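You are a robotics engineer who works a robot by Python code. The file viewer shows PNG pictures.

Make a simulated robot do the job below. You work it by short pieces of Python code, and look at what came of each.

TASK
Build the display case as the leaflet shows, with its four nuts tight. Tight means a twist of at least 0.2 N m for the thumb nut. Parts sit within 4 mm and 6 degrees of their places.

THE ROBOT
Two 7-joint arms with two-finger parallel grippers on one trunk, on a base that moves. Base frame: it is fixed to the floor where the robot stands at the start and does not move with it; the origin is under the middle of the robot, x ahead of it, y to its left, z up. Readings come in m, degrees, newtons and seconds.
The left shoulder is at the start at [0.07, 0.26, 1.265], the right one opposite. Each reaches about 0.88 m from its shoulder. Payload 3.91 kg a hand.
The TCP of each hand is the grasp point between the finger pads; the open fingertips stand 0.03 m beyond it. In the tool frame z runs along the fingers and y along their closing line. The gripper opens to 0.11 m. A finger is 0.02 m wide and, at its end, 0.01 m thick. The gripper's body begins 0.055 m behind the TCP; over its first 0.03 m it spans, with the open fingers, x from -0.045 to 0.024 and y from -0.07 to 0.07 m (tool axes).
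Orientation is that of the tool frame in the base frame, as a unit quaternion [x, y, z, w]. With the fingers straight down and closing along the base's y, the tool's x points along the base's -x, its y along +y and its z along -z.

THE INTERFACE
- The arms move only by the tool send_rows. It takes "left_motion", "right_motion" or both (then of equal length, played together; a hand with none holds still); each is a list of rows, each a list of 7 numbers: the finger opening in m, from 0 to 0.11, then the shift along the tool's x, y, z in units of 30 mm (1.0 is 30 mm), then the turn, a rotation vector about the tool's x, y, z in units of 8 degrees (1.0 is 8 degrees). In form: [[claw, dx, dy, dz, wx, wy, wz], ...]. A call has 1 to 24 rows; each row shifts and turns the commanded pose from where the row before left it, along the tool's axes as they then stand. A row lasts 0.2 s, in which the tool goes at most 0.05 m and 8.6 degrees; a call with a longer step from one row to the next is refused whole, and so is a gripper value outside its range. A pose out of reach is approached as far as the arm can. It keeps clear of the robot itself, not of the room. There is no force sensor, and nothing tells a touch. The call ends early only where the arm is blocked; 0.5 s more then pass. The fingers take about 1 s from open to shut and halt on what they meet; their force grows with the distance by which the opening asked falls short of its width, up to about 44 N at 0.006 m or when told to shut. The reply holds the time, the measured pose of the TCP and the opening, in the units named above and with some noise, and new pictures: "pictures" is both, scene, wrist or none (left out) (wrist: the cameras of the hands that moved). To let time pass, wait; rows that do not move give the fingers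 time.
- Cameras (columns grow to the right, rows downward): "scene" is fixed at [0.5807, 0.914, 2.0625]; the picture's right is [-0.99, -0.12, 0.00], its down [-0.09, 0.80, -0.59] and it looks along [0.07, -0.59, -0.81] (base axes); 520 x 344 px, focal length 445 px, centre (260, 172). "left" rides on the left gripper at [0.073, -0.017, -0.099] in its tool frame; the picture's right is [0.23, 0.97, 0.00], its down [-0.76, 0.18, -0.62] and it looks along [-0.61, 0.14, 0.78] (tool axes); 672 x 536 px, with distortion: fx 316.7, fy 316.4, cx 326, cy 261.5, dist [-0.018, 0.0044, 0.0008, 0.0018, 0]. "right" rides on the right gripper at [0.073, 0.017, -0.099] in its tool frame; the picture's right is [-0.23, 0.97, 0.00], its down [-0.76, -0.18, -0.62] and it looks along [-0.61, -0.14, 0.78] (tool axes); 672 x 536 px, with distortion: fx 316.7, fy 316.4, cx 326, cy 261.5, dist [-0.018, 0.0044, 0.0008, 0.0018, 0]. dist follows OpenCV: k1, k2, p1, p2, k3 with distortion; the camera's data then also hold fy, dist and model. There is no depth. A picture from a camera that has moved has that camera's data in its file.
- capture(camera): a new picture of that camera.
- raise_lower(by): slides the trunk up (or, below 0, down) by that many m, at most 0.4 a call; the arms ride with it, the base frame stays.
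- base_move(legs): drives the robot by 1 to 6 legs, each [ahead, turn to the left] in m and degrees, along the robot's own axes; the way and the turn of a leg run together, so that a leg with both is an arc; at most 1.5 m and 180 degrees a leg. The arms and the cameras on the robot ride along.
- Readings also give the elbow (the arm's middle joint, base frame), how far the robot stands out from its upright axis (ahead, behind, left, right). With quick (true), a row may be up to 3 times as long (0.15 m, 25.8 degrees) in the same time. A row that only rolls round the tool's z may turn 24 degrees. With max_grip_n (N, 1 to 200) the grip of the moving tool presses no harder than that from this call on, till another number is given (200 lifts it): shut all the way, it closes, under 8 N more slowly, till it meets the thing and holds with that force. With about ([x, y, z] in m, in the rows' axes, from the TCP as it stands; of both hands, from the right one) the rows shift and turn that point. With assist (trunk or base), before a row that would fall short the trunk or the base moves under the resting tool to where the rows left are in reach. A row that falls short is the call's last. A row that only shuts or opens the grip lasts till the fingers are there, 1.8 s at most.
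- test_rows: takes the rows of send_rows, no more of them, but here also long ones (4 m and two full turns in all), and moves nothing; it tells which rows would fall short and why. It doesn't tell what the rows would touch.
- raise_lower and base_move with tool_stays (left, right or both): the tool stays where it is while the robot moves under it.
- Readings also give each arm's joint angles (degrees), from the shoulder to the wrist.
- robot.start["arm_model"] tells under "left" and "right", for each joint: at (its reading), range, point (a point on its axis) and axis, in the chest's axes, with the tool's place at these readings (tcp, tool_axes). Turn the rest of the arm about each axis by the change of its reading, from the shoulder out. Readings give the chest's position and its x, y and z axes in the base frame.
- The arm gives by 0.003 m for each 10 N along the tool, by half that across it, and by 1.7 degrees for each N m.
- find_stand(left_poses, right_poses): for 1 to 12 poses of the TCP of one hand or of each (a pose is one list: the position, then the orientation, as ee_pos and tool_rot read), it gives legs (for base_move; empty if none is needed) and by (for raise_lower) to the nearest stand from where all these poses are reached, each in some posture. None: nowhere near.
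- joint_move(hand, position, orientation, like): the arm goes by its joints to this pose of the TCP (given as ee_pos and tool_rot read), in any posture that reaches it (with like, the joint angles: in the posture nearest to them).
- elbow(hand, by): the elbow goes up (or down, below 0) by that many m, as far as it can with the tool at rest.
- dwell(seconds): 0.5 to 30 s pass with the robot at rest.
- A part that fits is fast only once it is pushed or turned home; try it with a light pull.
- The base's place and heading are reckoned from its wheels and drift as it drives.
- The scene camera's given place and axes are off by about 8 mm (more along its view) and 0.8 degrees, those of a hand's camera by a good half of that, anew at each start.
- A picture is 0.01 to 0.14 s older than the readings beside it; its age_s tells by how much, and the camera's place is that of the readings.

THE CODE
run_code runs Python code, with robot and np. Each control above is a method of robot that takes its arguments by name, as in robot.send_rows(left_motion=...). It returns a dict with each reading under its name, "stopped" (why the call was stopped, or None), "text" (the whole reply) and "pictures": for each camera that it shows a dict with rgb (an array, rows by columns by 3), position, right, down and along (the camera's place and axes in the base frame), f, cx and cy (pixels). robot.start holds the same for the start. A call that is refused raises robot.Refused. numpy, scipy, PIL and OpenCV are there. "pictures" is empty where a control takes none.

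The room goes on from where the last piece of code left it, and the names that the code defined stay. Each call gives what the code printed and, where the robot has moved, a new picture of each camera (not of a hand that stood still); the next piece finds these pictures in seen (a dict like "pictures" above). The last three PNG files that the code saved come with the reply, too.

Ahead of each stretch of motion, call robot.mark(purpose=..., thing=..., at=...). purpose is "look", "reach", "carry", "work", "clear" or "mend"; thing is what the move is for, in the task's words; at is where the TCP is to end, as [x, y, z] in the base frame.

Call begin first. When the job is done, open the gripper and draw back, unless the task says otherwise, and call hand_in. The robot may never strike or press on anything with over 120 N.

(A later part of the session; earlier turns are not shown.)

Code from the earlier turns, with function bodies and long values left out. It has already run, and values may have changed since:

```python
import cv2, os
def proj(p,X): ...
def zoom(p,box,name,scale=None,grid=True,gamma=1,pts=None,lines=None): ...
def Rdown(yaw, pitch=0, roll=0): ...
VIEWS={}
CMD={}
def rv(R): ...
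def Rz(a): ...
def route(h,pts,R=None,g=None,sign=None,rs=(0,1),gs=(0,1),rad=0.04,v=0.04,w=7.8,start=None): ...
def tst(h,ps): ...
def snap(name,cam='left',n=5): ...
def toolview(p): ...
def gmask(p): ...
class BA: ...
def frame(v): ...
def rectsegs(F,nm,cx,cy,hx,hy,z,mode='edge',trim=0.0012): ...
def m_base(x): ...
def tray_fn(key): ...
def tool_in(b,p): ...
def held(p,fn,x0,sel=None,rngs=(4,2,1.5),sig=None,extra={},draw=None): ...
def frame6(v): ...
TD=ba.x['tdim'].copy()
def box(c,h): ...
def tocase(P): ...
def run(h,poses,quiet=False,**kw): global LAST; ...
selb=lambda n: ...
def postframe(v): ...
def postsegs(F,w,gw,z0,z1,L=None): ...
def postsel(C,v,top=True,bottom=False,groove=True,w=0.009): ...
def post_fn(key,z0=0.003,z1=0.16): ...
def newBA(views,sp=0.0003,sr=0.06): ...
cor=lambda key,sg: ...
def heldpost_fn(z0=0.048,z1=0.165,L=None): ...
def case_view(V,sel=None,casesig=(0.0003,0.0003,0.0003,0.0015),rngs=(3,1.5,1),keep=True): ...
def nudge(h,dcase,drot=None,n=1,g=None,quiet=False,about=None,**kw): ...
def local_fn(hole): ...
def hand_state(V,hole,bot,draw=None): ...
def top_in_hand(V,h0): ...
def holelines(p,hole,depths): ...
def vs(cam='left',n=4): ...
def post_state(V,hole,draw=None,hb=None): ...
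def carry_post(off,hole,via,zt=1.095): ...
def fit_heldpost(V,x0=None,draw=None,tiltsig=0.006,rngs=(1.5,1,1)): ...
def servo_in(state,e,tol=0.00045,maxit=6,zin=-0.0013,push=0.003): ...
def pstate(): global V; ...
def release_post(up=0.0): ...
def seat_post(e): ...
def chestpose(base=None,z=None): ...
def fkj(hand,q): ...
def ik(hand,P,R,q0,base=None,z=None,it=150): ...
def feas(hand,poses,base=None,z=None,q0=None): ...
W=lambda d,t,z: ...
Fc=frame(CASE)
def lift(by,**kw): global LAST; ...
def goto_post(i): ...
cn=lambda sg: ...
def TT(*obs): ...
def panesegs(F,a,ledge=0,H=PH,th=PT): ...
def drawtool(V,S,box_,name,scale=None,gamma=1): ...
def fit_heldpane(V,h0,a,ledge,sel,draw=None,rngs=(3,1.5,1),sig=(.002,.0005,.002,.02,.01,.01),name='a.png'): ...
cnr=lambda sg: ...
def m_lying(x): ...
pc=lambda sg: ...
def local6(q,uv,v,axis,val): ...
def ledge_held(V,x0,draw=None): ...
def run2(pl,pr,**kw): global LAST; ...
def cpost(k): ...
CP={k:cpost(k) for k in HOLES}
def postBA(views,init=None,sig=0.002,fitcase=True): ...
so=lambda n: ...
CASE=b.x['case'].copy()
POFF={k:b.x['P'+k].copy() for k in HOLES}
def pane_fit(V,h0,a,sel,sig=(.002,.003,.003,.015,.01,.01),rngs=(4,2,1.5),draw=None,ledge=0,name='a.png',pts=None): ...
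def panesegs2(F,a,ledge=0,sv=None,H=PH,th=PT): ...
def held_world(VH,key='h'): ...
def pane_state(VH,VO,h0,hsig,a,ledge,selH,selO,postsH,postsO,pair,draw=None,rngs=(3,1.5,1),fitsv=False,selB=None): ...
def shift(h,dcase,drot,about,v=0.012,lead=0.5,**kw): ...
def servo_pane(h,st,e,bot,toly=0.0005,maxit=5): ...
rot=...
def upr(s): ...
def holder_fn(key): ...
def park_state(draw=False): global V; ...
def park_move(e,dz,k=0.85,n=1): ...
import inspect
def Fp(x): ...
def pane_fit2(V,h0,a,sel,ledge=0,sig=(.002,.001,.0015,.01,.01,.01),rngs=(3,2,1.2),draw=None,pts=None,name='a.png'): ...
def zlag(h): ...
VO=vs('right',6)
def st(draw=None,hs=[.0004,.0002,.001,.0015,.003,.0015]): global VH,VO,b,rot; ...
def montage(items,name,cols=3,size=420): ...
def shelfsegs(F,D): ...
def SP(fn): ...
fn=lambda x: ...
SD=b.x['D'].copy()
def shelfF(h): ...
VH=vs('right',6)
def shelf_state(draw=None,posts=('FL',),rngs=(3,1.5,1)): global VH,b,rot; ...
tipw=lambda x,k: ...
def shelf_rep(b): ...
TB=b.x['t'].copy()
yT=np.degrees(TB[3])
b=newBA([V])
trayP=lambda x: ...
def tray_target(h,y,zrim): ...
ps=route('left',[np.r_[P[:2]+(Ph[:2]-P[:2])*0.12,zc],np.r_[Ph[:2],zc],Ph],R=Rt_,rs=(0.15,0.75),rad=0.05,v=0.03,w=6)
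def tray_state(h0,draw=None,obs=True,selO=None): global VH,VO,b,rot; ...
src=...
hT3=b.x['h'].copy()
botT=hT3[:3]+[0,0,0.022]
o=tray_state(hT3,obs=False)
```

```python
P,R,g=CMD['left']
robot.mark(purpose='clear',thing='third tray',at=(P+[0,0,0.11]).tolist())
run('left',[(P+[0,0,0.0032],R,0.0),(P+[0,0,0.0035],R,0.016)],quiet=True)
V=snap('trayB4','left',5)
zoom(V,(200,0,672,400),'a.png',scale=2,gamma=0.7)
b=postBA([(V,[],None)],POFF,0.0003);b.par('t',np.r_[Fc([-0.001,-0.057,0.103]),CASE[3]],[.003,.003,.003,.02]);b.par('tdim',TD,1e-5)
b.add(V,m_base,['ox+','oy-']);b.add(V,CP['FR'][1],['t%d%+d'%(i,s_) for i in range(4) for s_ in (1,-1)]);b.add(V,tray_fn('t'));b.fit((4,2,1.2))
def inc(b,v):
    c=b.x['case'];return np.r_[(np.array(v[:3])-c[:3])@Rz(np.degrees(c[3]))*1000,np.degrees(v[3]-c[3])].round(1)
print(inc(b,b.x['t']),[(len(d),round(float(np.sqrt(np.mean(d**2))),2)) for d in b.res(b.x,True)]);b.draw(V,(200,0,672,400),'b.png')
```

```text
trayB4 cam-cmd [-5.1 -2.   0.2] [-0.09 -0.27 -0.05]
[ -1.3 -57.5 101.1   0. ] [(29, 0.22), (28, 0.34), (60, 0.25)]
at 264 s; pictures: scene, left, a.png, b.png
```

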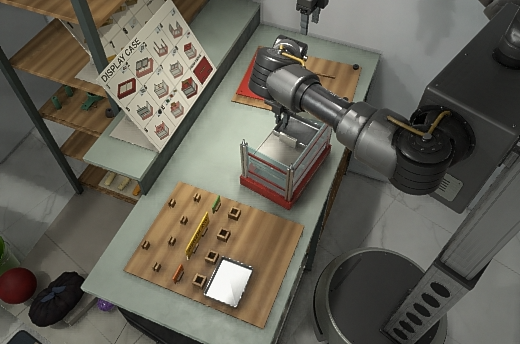

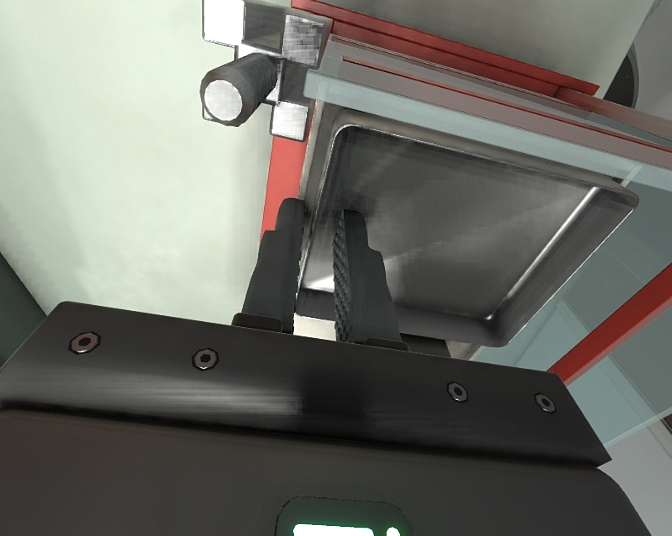

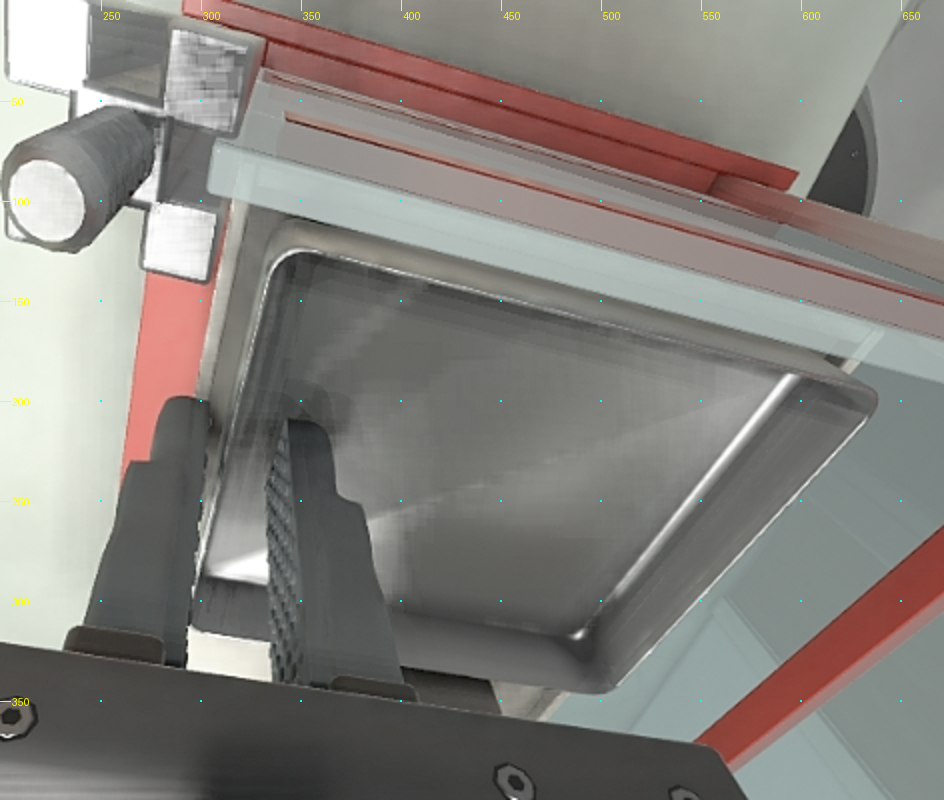

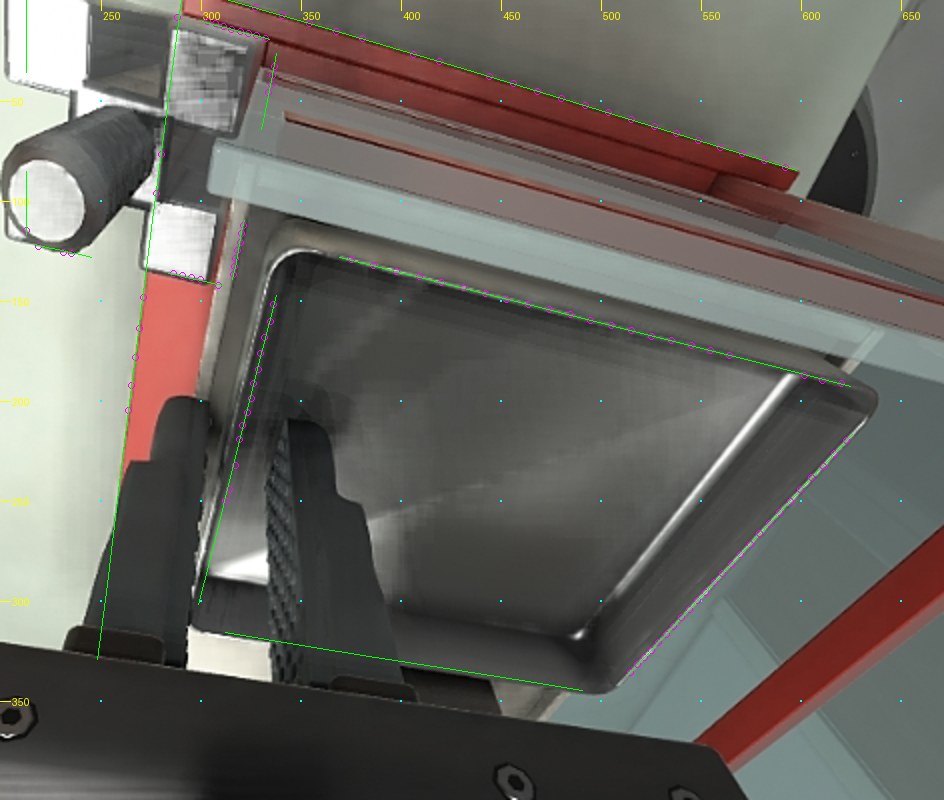

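```python
P,R,g=CMD['left']
TB2=TB-[0,0,0.0218,0];Gt=frame(TB2)([TD[0],0,0.016])
Pc=Gt+[-0.0022,0.0028,0.001]
zc=CASE[2]+0.24
ps=route('left',[np.r_[P[:2],zc],np.r_[(Fc([0.0,0.24,0]))[:2],zc],Pc+[0,0,0.075],Pc],R=Rdown(yT+90),rs=(0.2,0.8),rad=0.045,v=0.04,g=0.022)
tst('left',ps)
print([tocase(p_[0]).round(3).tolist() for p_ in ps])
robot.mark(purpose='reach',thing='fourth tray',at=Gt.tolist())
run('left',ps)
V=snap('trayB5','left',6);VR=snap('caseR5','right',6)
b=newBA([V]);b.par('t',TB2,[.003,.003,.0005,.02]);b.par('tdim',TD,1e-5);b.add(V,tray_fn('t'));b.fit((6,3,1.2));b.draw(V,(200,0,672,400),'a.png')
Pt,Rt=tool_in(b,V);wl=(frame(b.x['t'])([TD[0],0,0])-Pt)@Rt;wr=np.degrees(rv(Rt@Rdown(np.degrees(b.x['t'][3])+90).T));print('wall in tool',(wl*1000).round(1),wr)
zoom(VR,(30,80,310,330),'b.png',scale=4)
```

```text
23 every row is in reach
[[0.063, -0.056, 0.134], [0.063, -0.056, 0.16], [0.063, -0.055, 0.2], [0.059, -0.038, 0.234], [0.051, -0.0, 0.24], [0.043, 0.035, 0.24], [0.036, 0.071, 0.24], [0.028, 0.107, 0.24], [0.021, 0.143, 0.24], [0.013, 0.178, 0.24], [0.005, 0.214, 0.239], [-0.004, 0.249, 0.231], [-0.013, 0.28, 0.215], [-0.024, 0.31, 0.197], [-0.034, 0.34, 0.178], [-0.044, 0.37, 0.16], [-0.054, 0.4, 0.141], [-0.064, 0.429, 0.123], [-0.075, 0.462, 0.103], [-0.085, 0.491, 0.078], [-0.089, 0.504, 0.041], [-0.09, 0.504, 0.014], [-0.09, 0.504, 0.001]]
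left t 269.7 pos [0.736, 0.505, 0.8841] err mm [ 1.6 -0.8 -0.1] deg [-0.13 -0.1  -0.17] grip 0.0219 q [66.4, 72.8, -122.4, 89.7, -34.8, -6.5, -54.3] chest z 1.4125 
    cam-cmd [ 1.  -1.9 -0.6] [-0.28 -0.14 -0.04]
trayB5 cam-cmd [ 0.8 -1.4 -0.4] [-0.28 -0.14 -0.04]
caseR5 cam-cmd [ 0.5 -0.6  1.4] [-0.04  0.    0.26]
wall in tool [ 1.3  1.2 15.9] [-0.1769 -0.1296  0.1694]
at 270 s; pictures: scene, left, a.png, b.png
```

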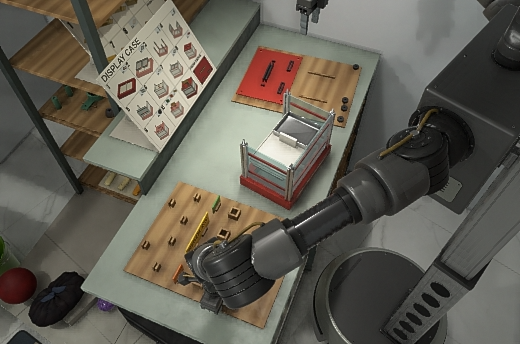

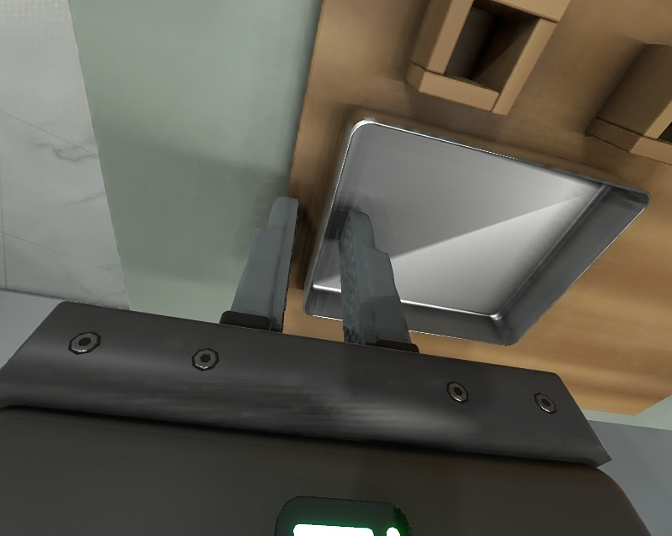

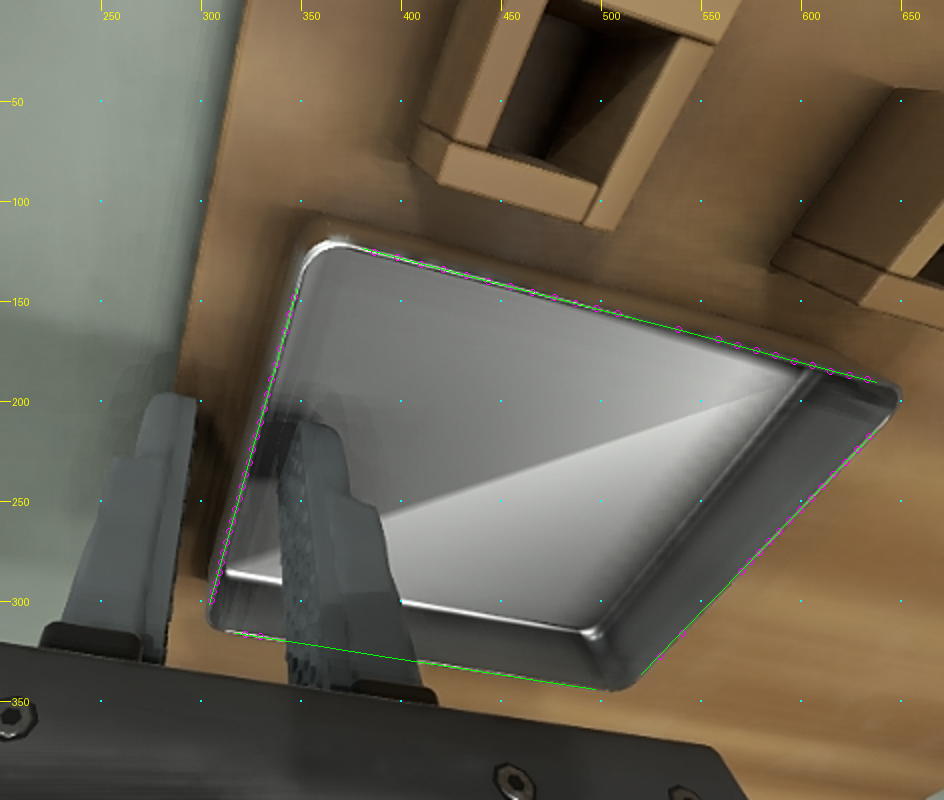

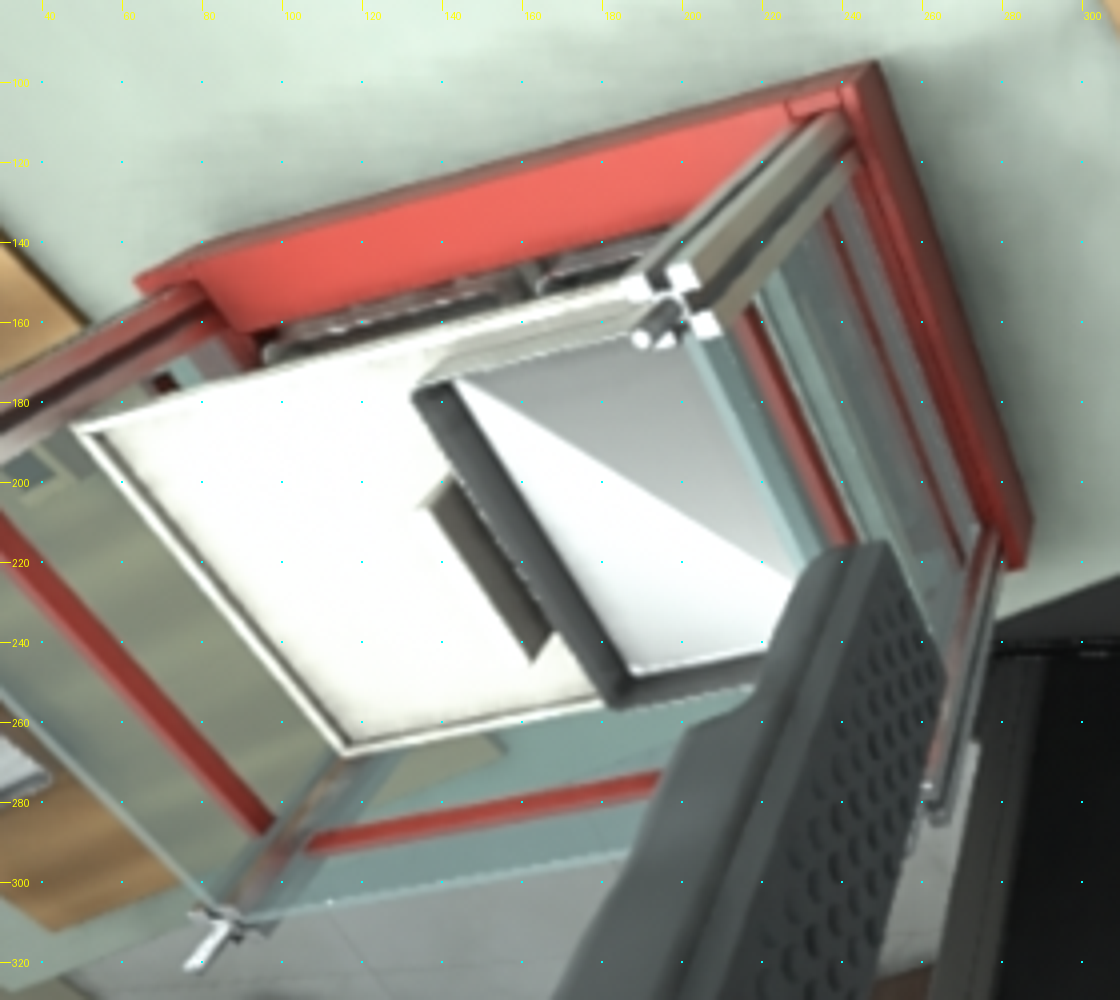

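```python
P,R,g=CMD['left'];P1=P+R@np.array([0.001,0.001,0.0]);R1=Rz(-0.15)@R
run('left',[(P1,R1,0.010),(P1,R1,0.0)],max_grip_n=200,quiet=True)
robot.mark(purpose='carry',thing='fourth tray',at=Fc([0.0621,0.0575,0.0808+0.022+0.016]).tolist())
run('left',route('left',[P1+[0,0,0.04]],v=0.015))
V=vs('left',4);bh=held(V,trayP,np.array([0,0.0616,0.016,-0.004,0,0]),rngs=(6,3,1.5),sig=[.002,.001,.001,.01,.01,.01]);hT4=bh.x['h'].copy()
if abs(hT4[2]-0.016)<0.002 and abs(hT4[0])<0.003:
    Ph,Rt_=tray_target(hT4,0.0605,0.155)
    P,R,g=CMD['left'];zc=CASE[2]+0.247
    ps=route('left',[np.r_[P[:2]+(Ph[:2]-P[:2])*0.12,zc],np.r_[Ph[:2],zc],Ph],R=Rt_,rs=(0.1,0.72),rad=0.04,v=0.03,w=6)
    tst('left',ps)
    for p_ in ps[-14:]:
        c=np.array([tocase(p_[0]+p_[1]@np.array(v_)) for v_ in ([.05,0,.038],[-.05,0,.038],[.05,.124,.038],[-.05,.124,.038])]);print(c.min(0).round(3),c.max(0).round(3))
```

```text
left t 271.9 pos [0.7364, 0.5028, 0.9241] err mm [ 1.3 -1.8 -0.1] deg [-0.01 -0.11 -0.02] grip 0.0022 q [71.7, 77.3, -120.0, 95.5, -42.4, -8.1, -54.1] chest z 1.4125 
    cam-cmd [ 0.4 -2.  -0.8] [-0.11 -0.12  0.01]
h [  1.27  61.52  14.96  -7.03 -15.64  -0.7 ] +- [0.17 0.17 0.51 6.96 3.62 2.39]
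[('tool', 61, 0.42)]
24 every row is in reach
[-0.154  0.201  0.208] [0.004 0.352 0.21 ]
[-0.148  0.187  0.208] [0.008 0.332 0.21 ]
[-0.141  0.173  0.208] [0.011 0.311 0.21 ]
[-0.132  0.161  0.208] [0.014 0.289 0.21 ]
[-0.122  0.149  0.208] [0.016 0.267 0.21 ]
[-0.11   0.138  0.207] [0.019 0.245 0.21 ]
[-0.099  0.12   0.207] [0.025 0.22  0.21 ]
[-0.09   0.092  0.207] [0.034 0.192 0.21 ]
[-0.08   0.064  0.207] [0.044 0.164 0.21 ]
[-0.071  0.037  0.206] [0.053 0.137 0.208]
[-0.064  0.016  0.189] [0.06  0.116 0.191]
[-0.063  0.012  0.16 ] [0.062 0.112 0.163]
[-0.063  0.012  0.141] [0.062 0.112 0.143]
[-0.063  0.012  0.131] [0.062 0.112 0.133]
at 272 s; pictures: scene, left
```

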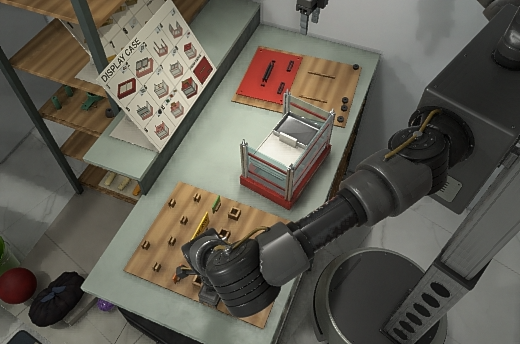

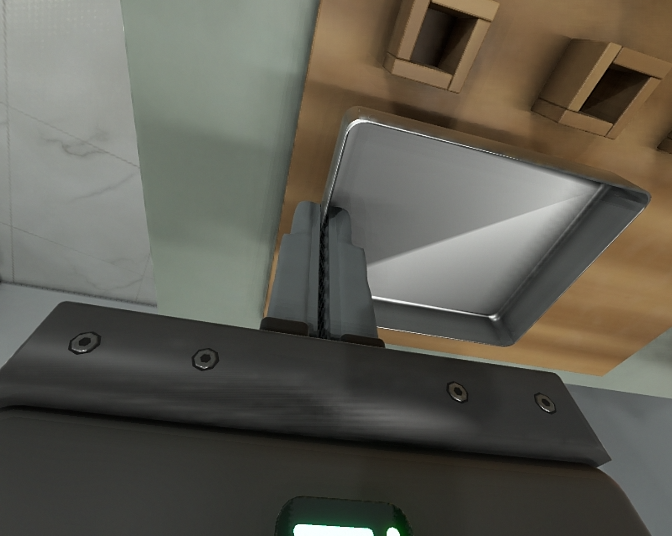

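```python
hT4[4]=-0.007;hT4[2]=0.0155
Ph,Rt_=tray_target(hT4,0.0605,0.155)
ps=route('left',[np.r_[P[:2]+(Ph[:2]-P[:2])*0.12,zc],np.r_[Ph[:2],zc],Ph],R=Rt_,rs=(0.1,0.72),rad=0.04,v=0.03,w=6)
run('left',ps)
BSEL=['ox+'];PSEL=[]
src=inspect.getsource(tray_state) if False else src.replace("['rx+']","['rx+','hy+','hy-']")
exec(src)
o=tray_state(hT4,draw=[(200,0,672,400),(30,80,310,330)],obs=False)
```

```text
left t 278.7 pos [0.678, 0.0409, 1.0532] err mm [-1.5 -0.7 -0.9] deg [-0.02 -0.43  0.12] grip 0.0022 q [92.8, 18.5, -116.7, 92.2, -63.8, 1.0, -97.3] chest z 1.4166 
    cam-cmd [-1.4 -1.4 -1.2] [ 0.05 -0.36  0.09]
tray rim [ -1.   59.9 153.6] rot [ 0.19 -0.22  0.01] h [ 0.6 60.7 15.5 -7.3 -6.8 -0.7] res [(21, 0.31), (95, 0.23), (14, 0.19), (13, 0.32), (60, 0.41)] lag 1.1
at 279 s; pictures: scene, left, a.png, b.png
```

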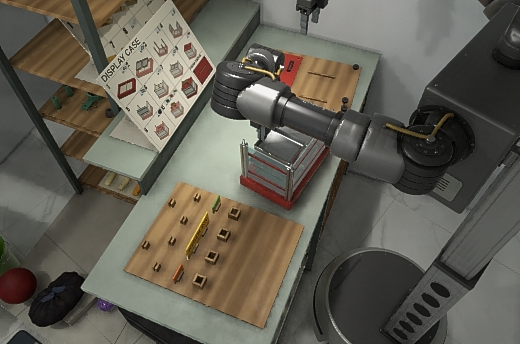

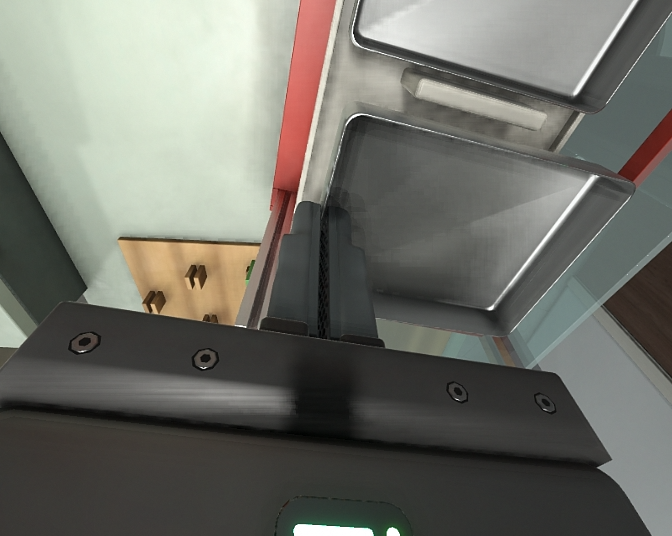

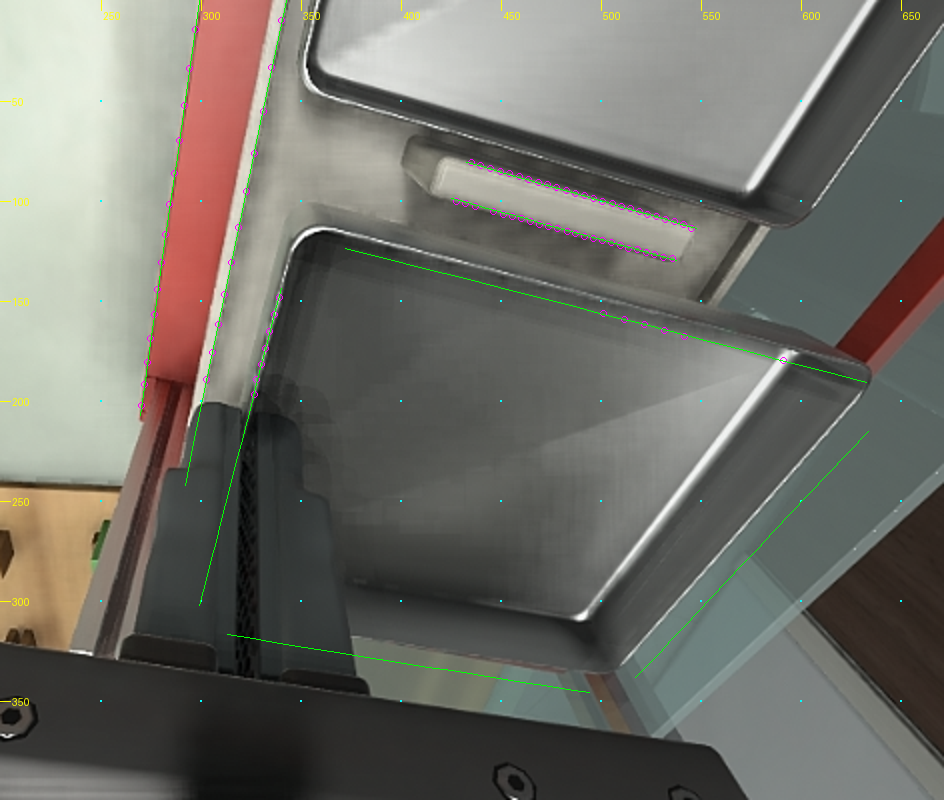

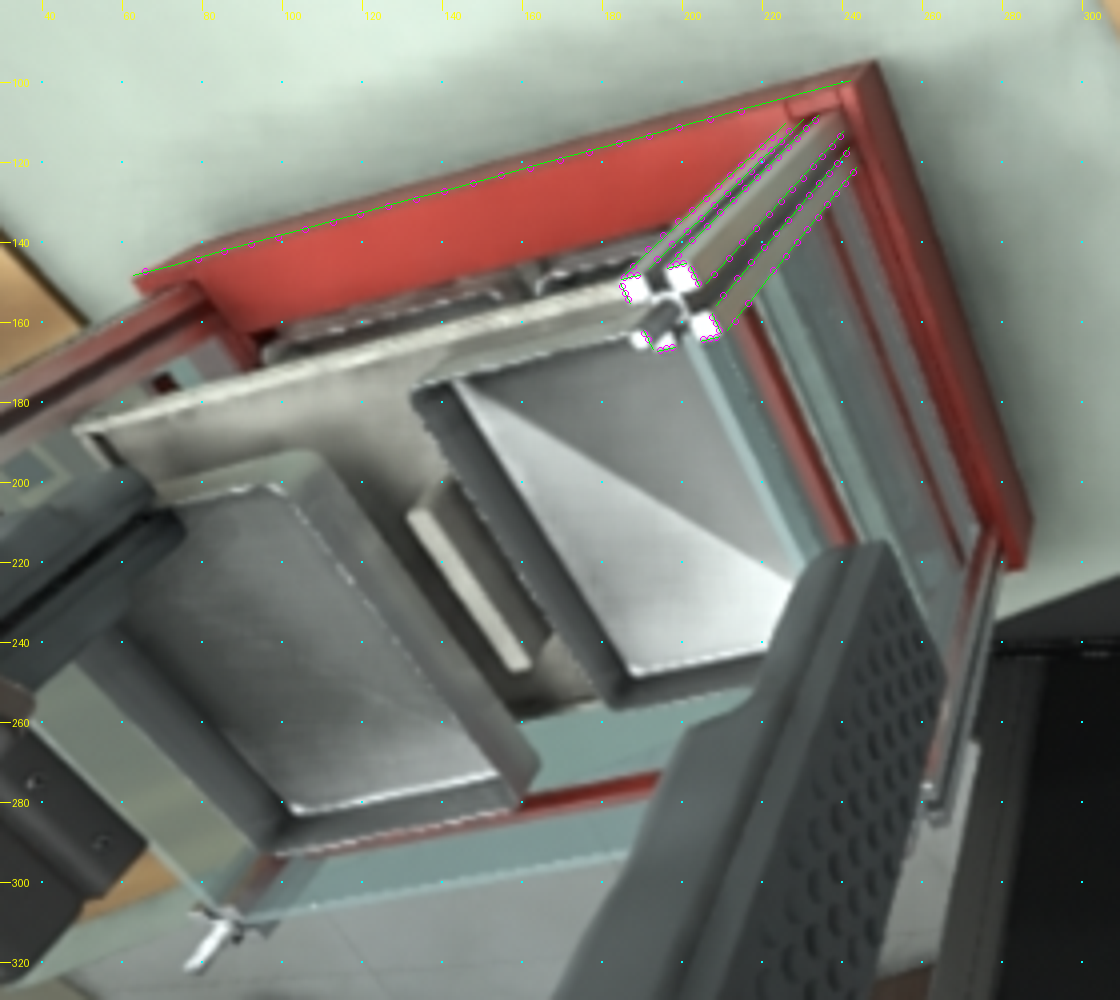

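```python
q=toolview(VH);q['cam']='scene';q['name']='tool';q['mask']=gmask(VH)
bb=BA();bb.par('h',hT4,[.005,.002,.008,.08,.08,.02]);bb.view(q,1e-6,1e-4)
bb.addpt(q,lambda x:frame6(x['h'])([[TD[1],-TD[0],0],[TD[1],TD[0],0],[-TD[1],TD[0],0]]),[(351,110.5),(641,185),(504,338)],1.5);bb.solve();print((bb.x['h']*1000).round(1))
bh=held(VH,trayP,bb.x['h'],rngs=(4,2,1.5),sig=[.005,.002,.008,.08,.08,.02]);hT4b=bh.x['h'].copy()
o=tray_state(hT4b,draw=[(200,0,672,400),(30,80,310,330)],obs=True)
```

```text
[  2.2  61.2  19.5  41.  -16.5   6.8]
h [  1.65  61.43  22.26   1.85 -17.7   -0.21] +- [ 0.28  0.28  1.06 14.09  4.68  2.53]
[('tool', 59, 0.11)]
tray rim [ -1.9  58.7 146.8] rot [ 0.83 -0.84 -0.04] h [  1.7  61.4  22.2   2.6 -17.9  -0.2] res [(21, 0.29), (95, 0.23), (14, 0.19), (59, 0.11), (60, 0.41), (57, 0.36)] lag 1.1
at 279 s; pictures: a.png, b.png
```

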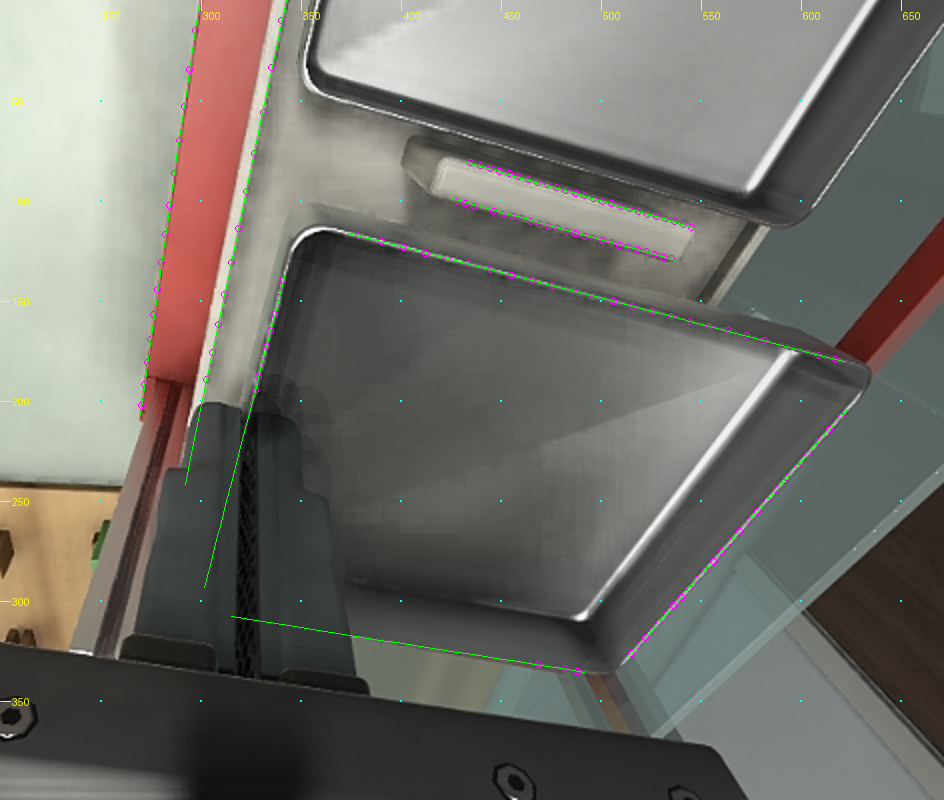

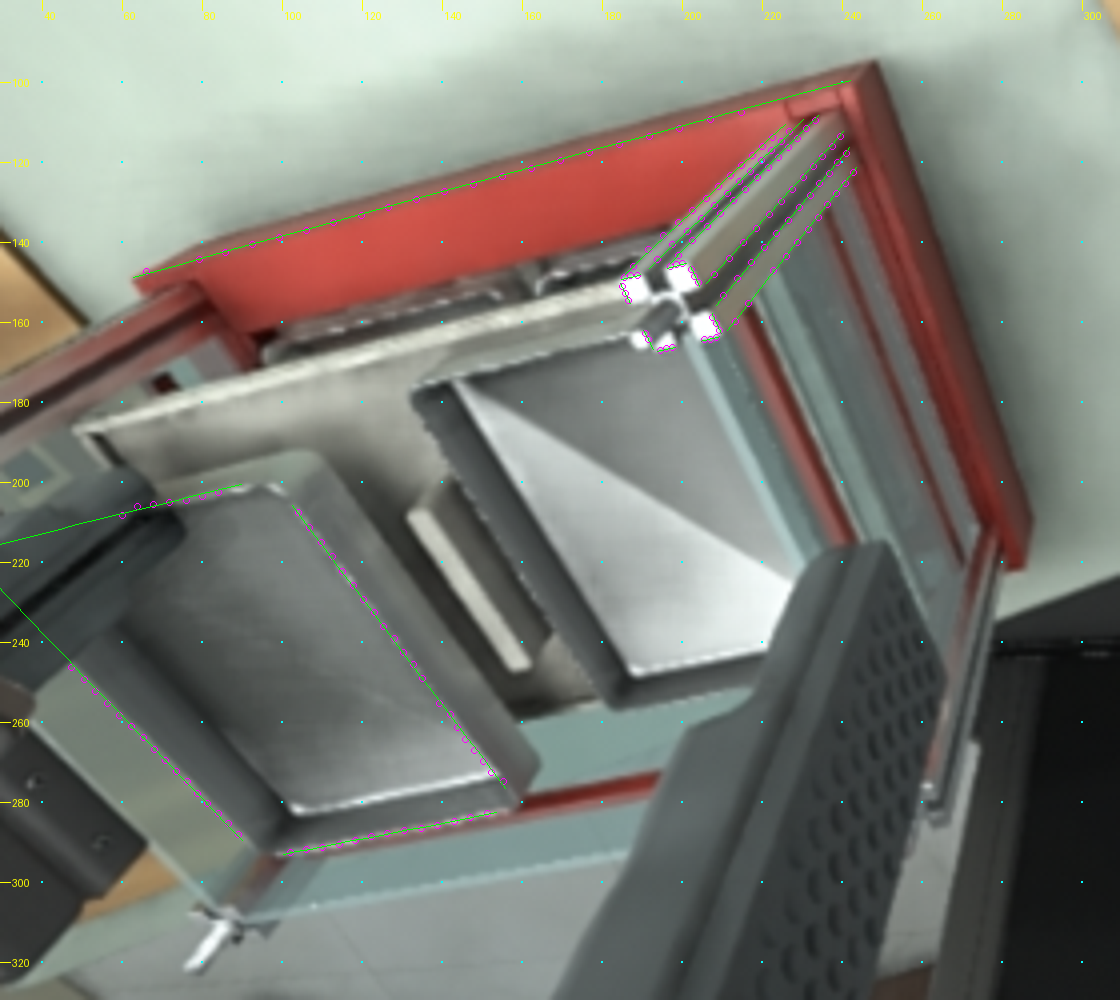

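```python
hT4=b.x['h'].copy();botT=hT4[:3]+[0,0,0.022]
shift('left',[-o[0]+0.0003,0.0577-o[1],0.1055-o[2]],-rot*0.7,botT,v=0.012,lead=0.5)
o=tray_state(hT4,obs=True)
if abs(o[2]-0.105)<0.004:
    shift('left',[-o[0]*.8,(0.0577-o[1])*.8,0.1005-o[2]],[0,0,-rot[2]*.7],botT,v=0.005)
o=tray_state(hT4,draw=[(200,0,672,400),(30,80,310,330)],obs=True)
```

```text
left t 280.9 pos [0.6788, 0.0392, 1.0106] err mm [-2.9 -0.8 -1.6] deg [ 0.03  0.   -0.43] grip 0.0022 q [88.2, 17.6, -118.1, 87.3, -60.5, -0.1, -101.0] chest z 1.4166 
    cam-cmd [-4.1 -1.6 -2.1] [ 0.11 -0.08 -0.27]
tray rim [ -1.   58.1 106.2] rot [ 0.43 -0.07 -0.39] h [  1.6  61.4  22.    4.8 -21.9   1. ] res [(22, 0.3), (99, 0.26), (14, 0.2), (55, 0.19), (33, 0.2), (55, 0.33)] lag 1.8
left t 281.5 pos [0.6795, 0.038, 1.009] err mm [-2.9 -1.6  2.5] deg [-0.07 -0.06 -0.19] grip 0.0022 q [87.8, 17.5, -118.1, 86.5, -60.2, 0.0, -101.3] chest z 1.4163 
    cam-cmd [-3.2 -2.   2.6] [-0.02 -0.12 -0.21]
tray rim [ -0.4  57.4 104.7] rot [-0.01  0.07 -0.07] h [  1.6  61.4  21.8   1.6 -16.6   1.3] res [(22, 0.25), (96, 0.23), (14, 0.32), (56, 0.13), (12, 0.19), (56, 0.37)] lag -2.5
at 282 s; pictures: scene, left, a.png, b.png
```

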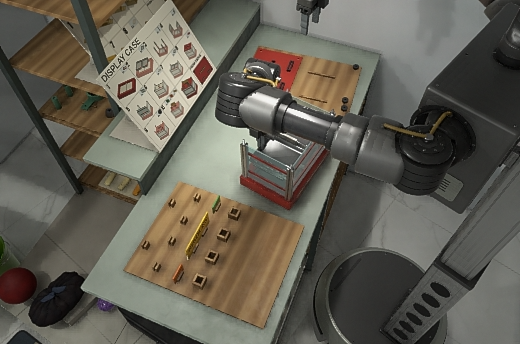

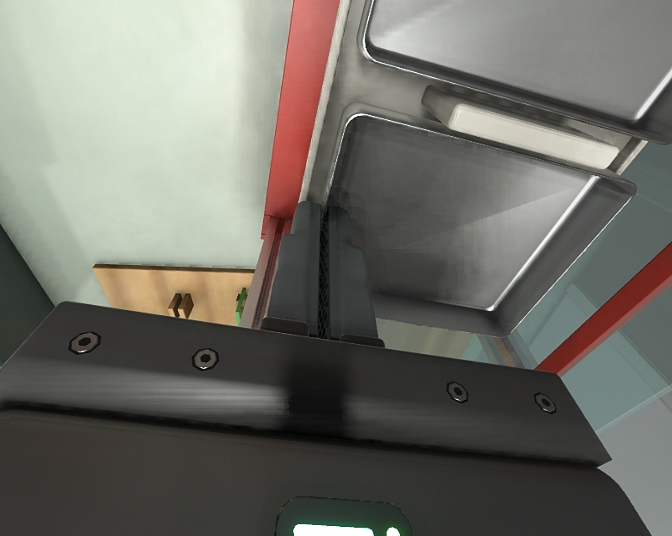

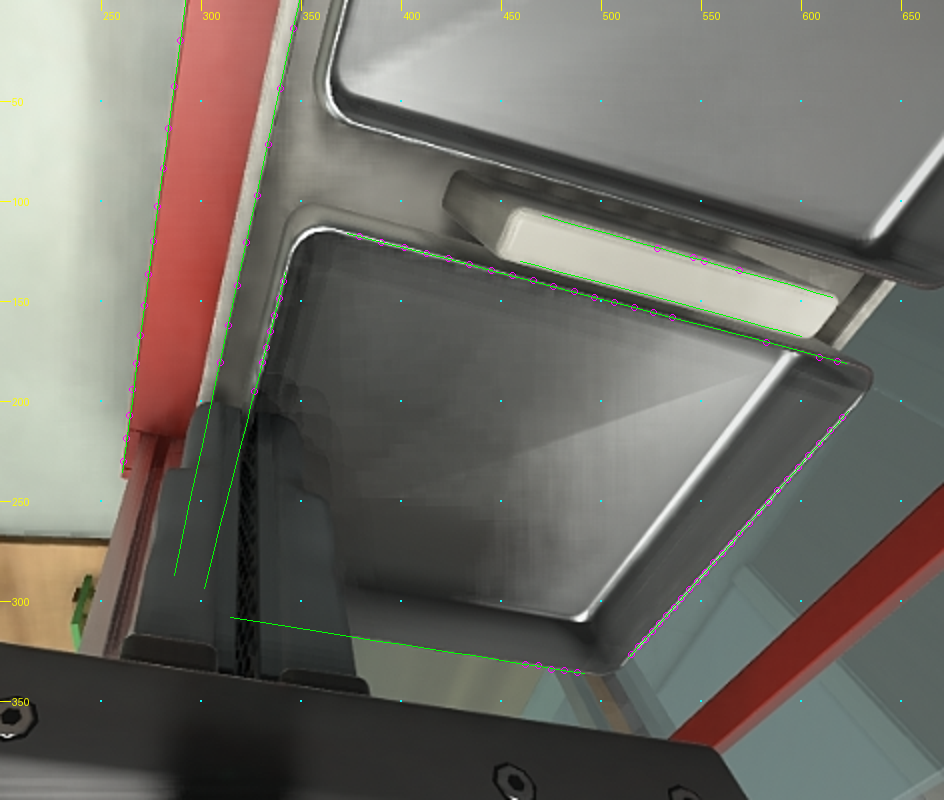

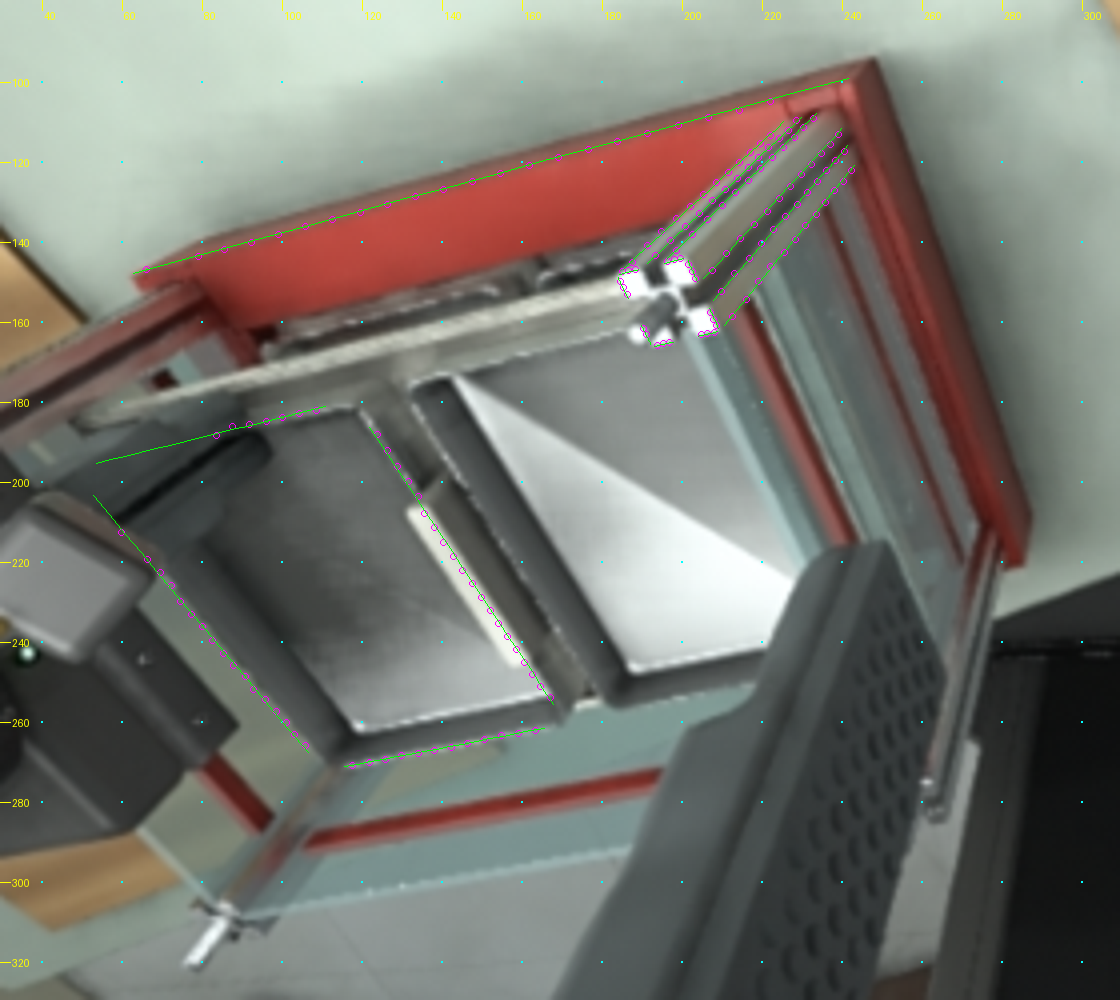

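```python
P,R,g=CMD['left']
robot.mark(purpose='clear',thing='fourth tray',at=(P+[0,0,0.12]).tolist())
run('left',[(P+[0,0,0.0036],R,0.0),(P+[0,0,0.004],R,0.016)],quiet=True)
zoom(VIEWS['leaf1'],(0,0,672,536),'a.png',scale=2,grid=False);zoom(VIEWS['leaf2'],(0,0,672,536),'b.png',scale=2,grid=False)
Sx=vs('scene',20);zoom(Sx,(228,40,312,112),'c.png',scale=14)
```

```text
at 282 s; pictures: scene, left, a.png, b.png, c.png
```

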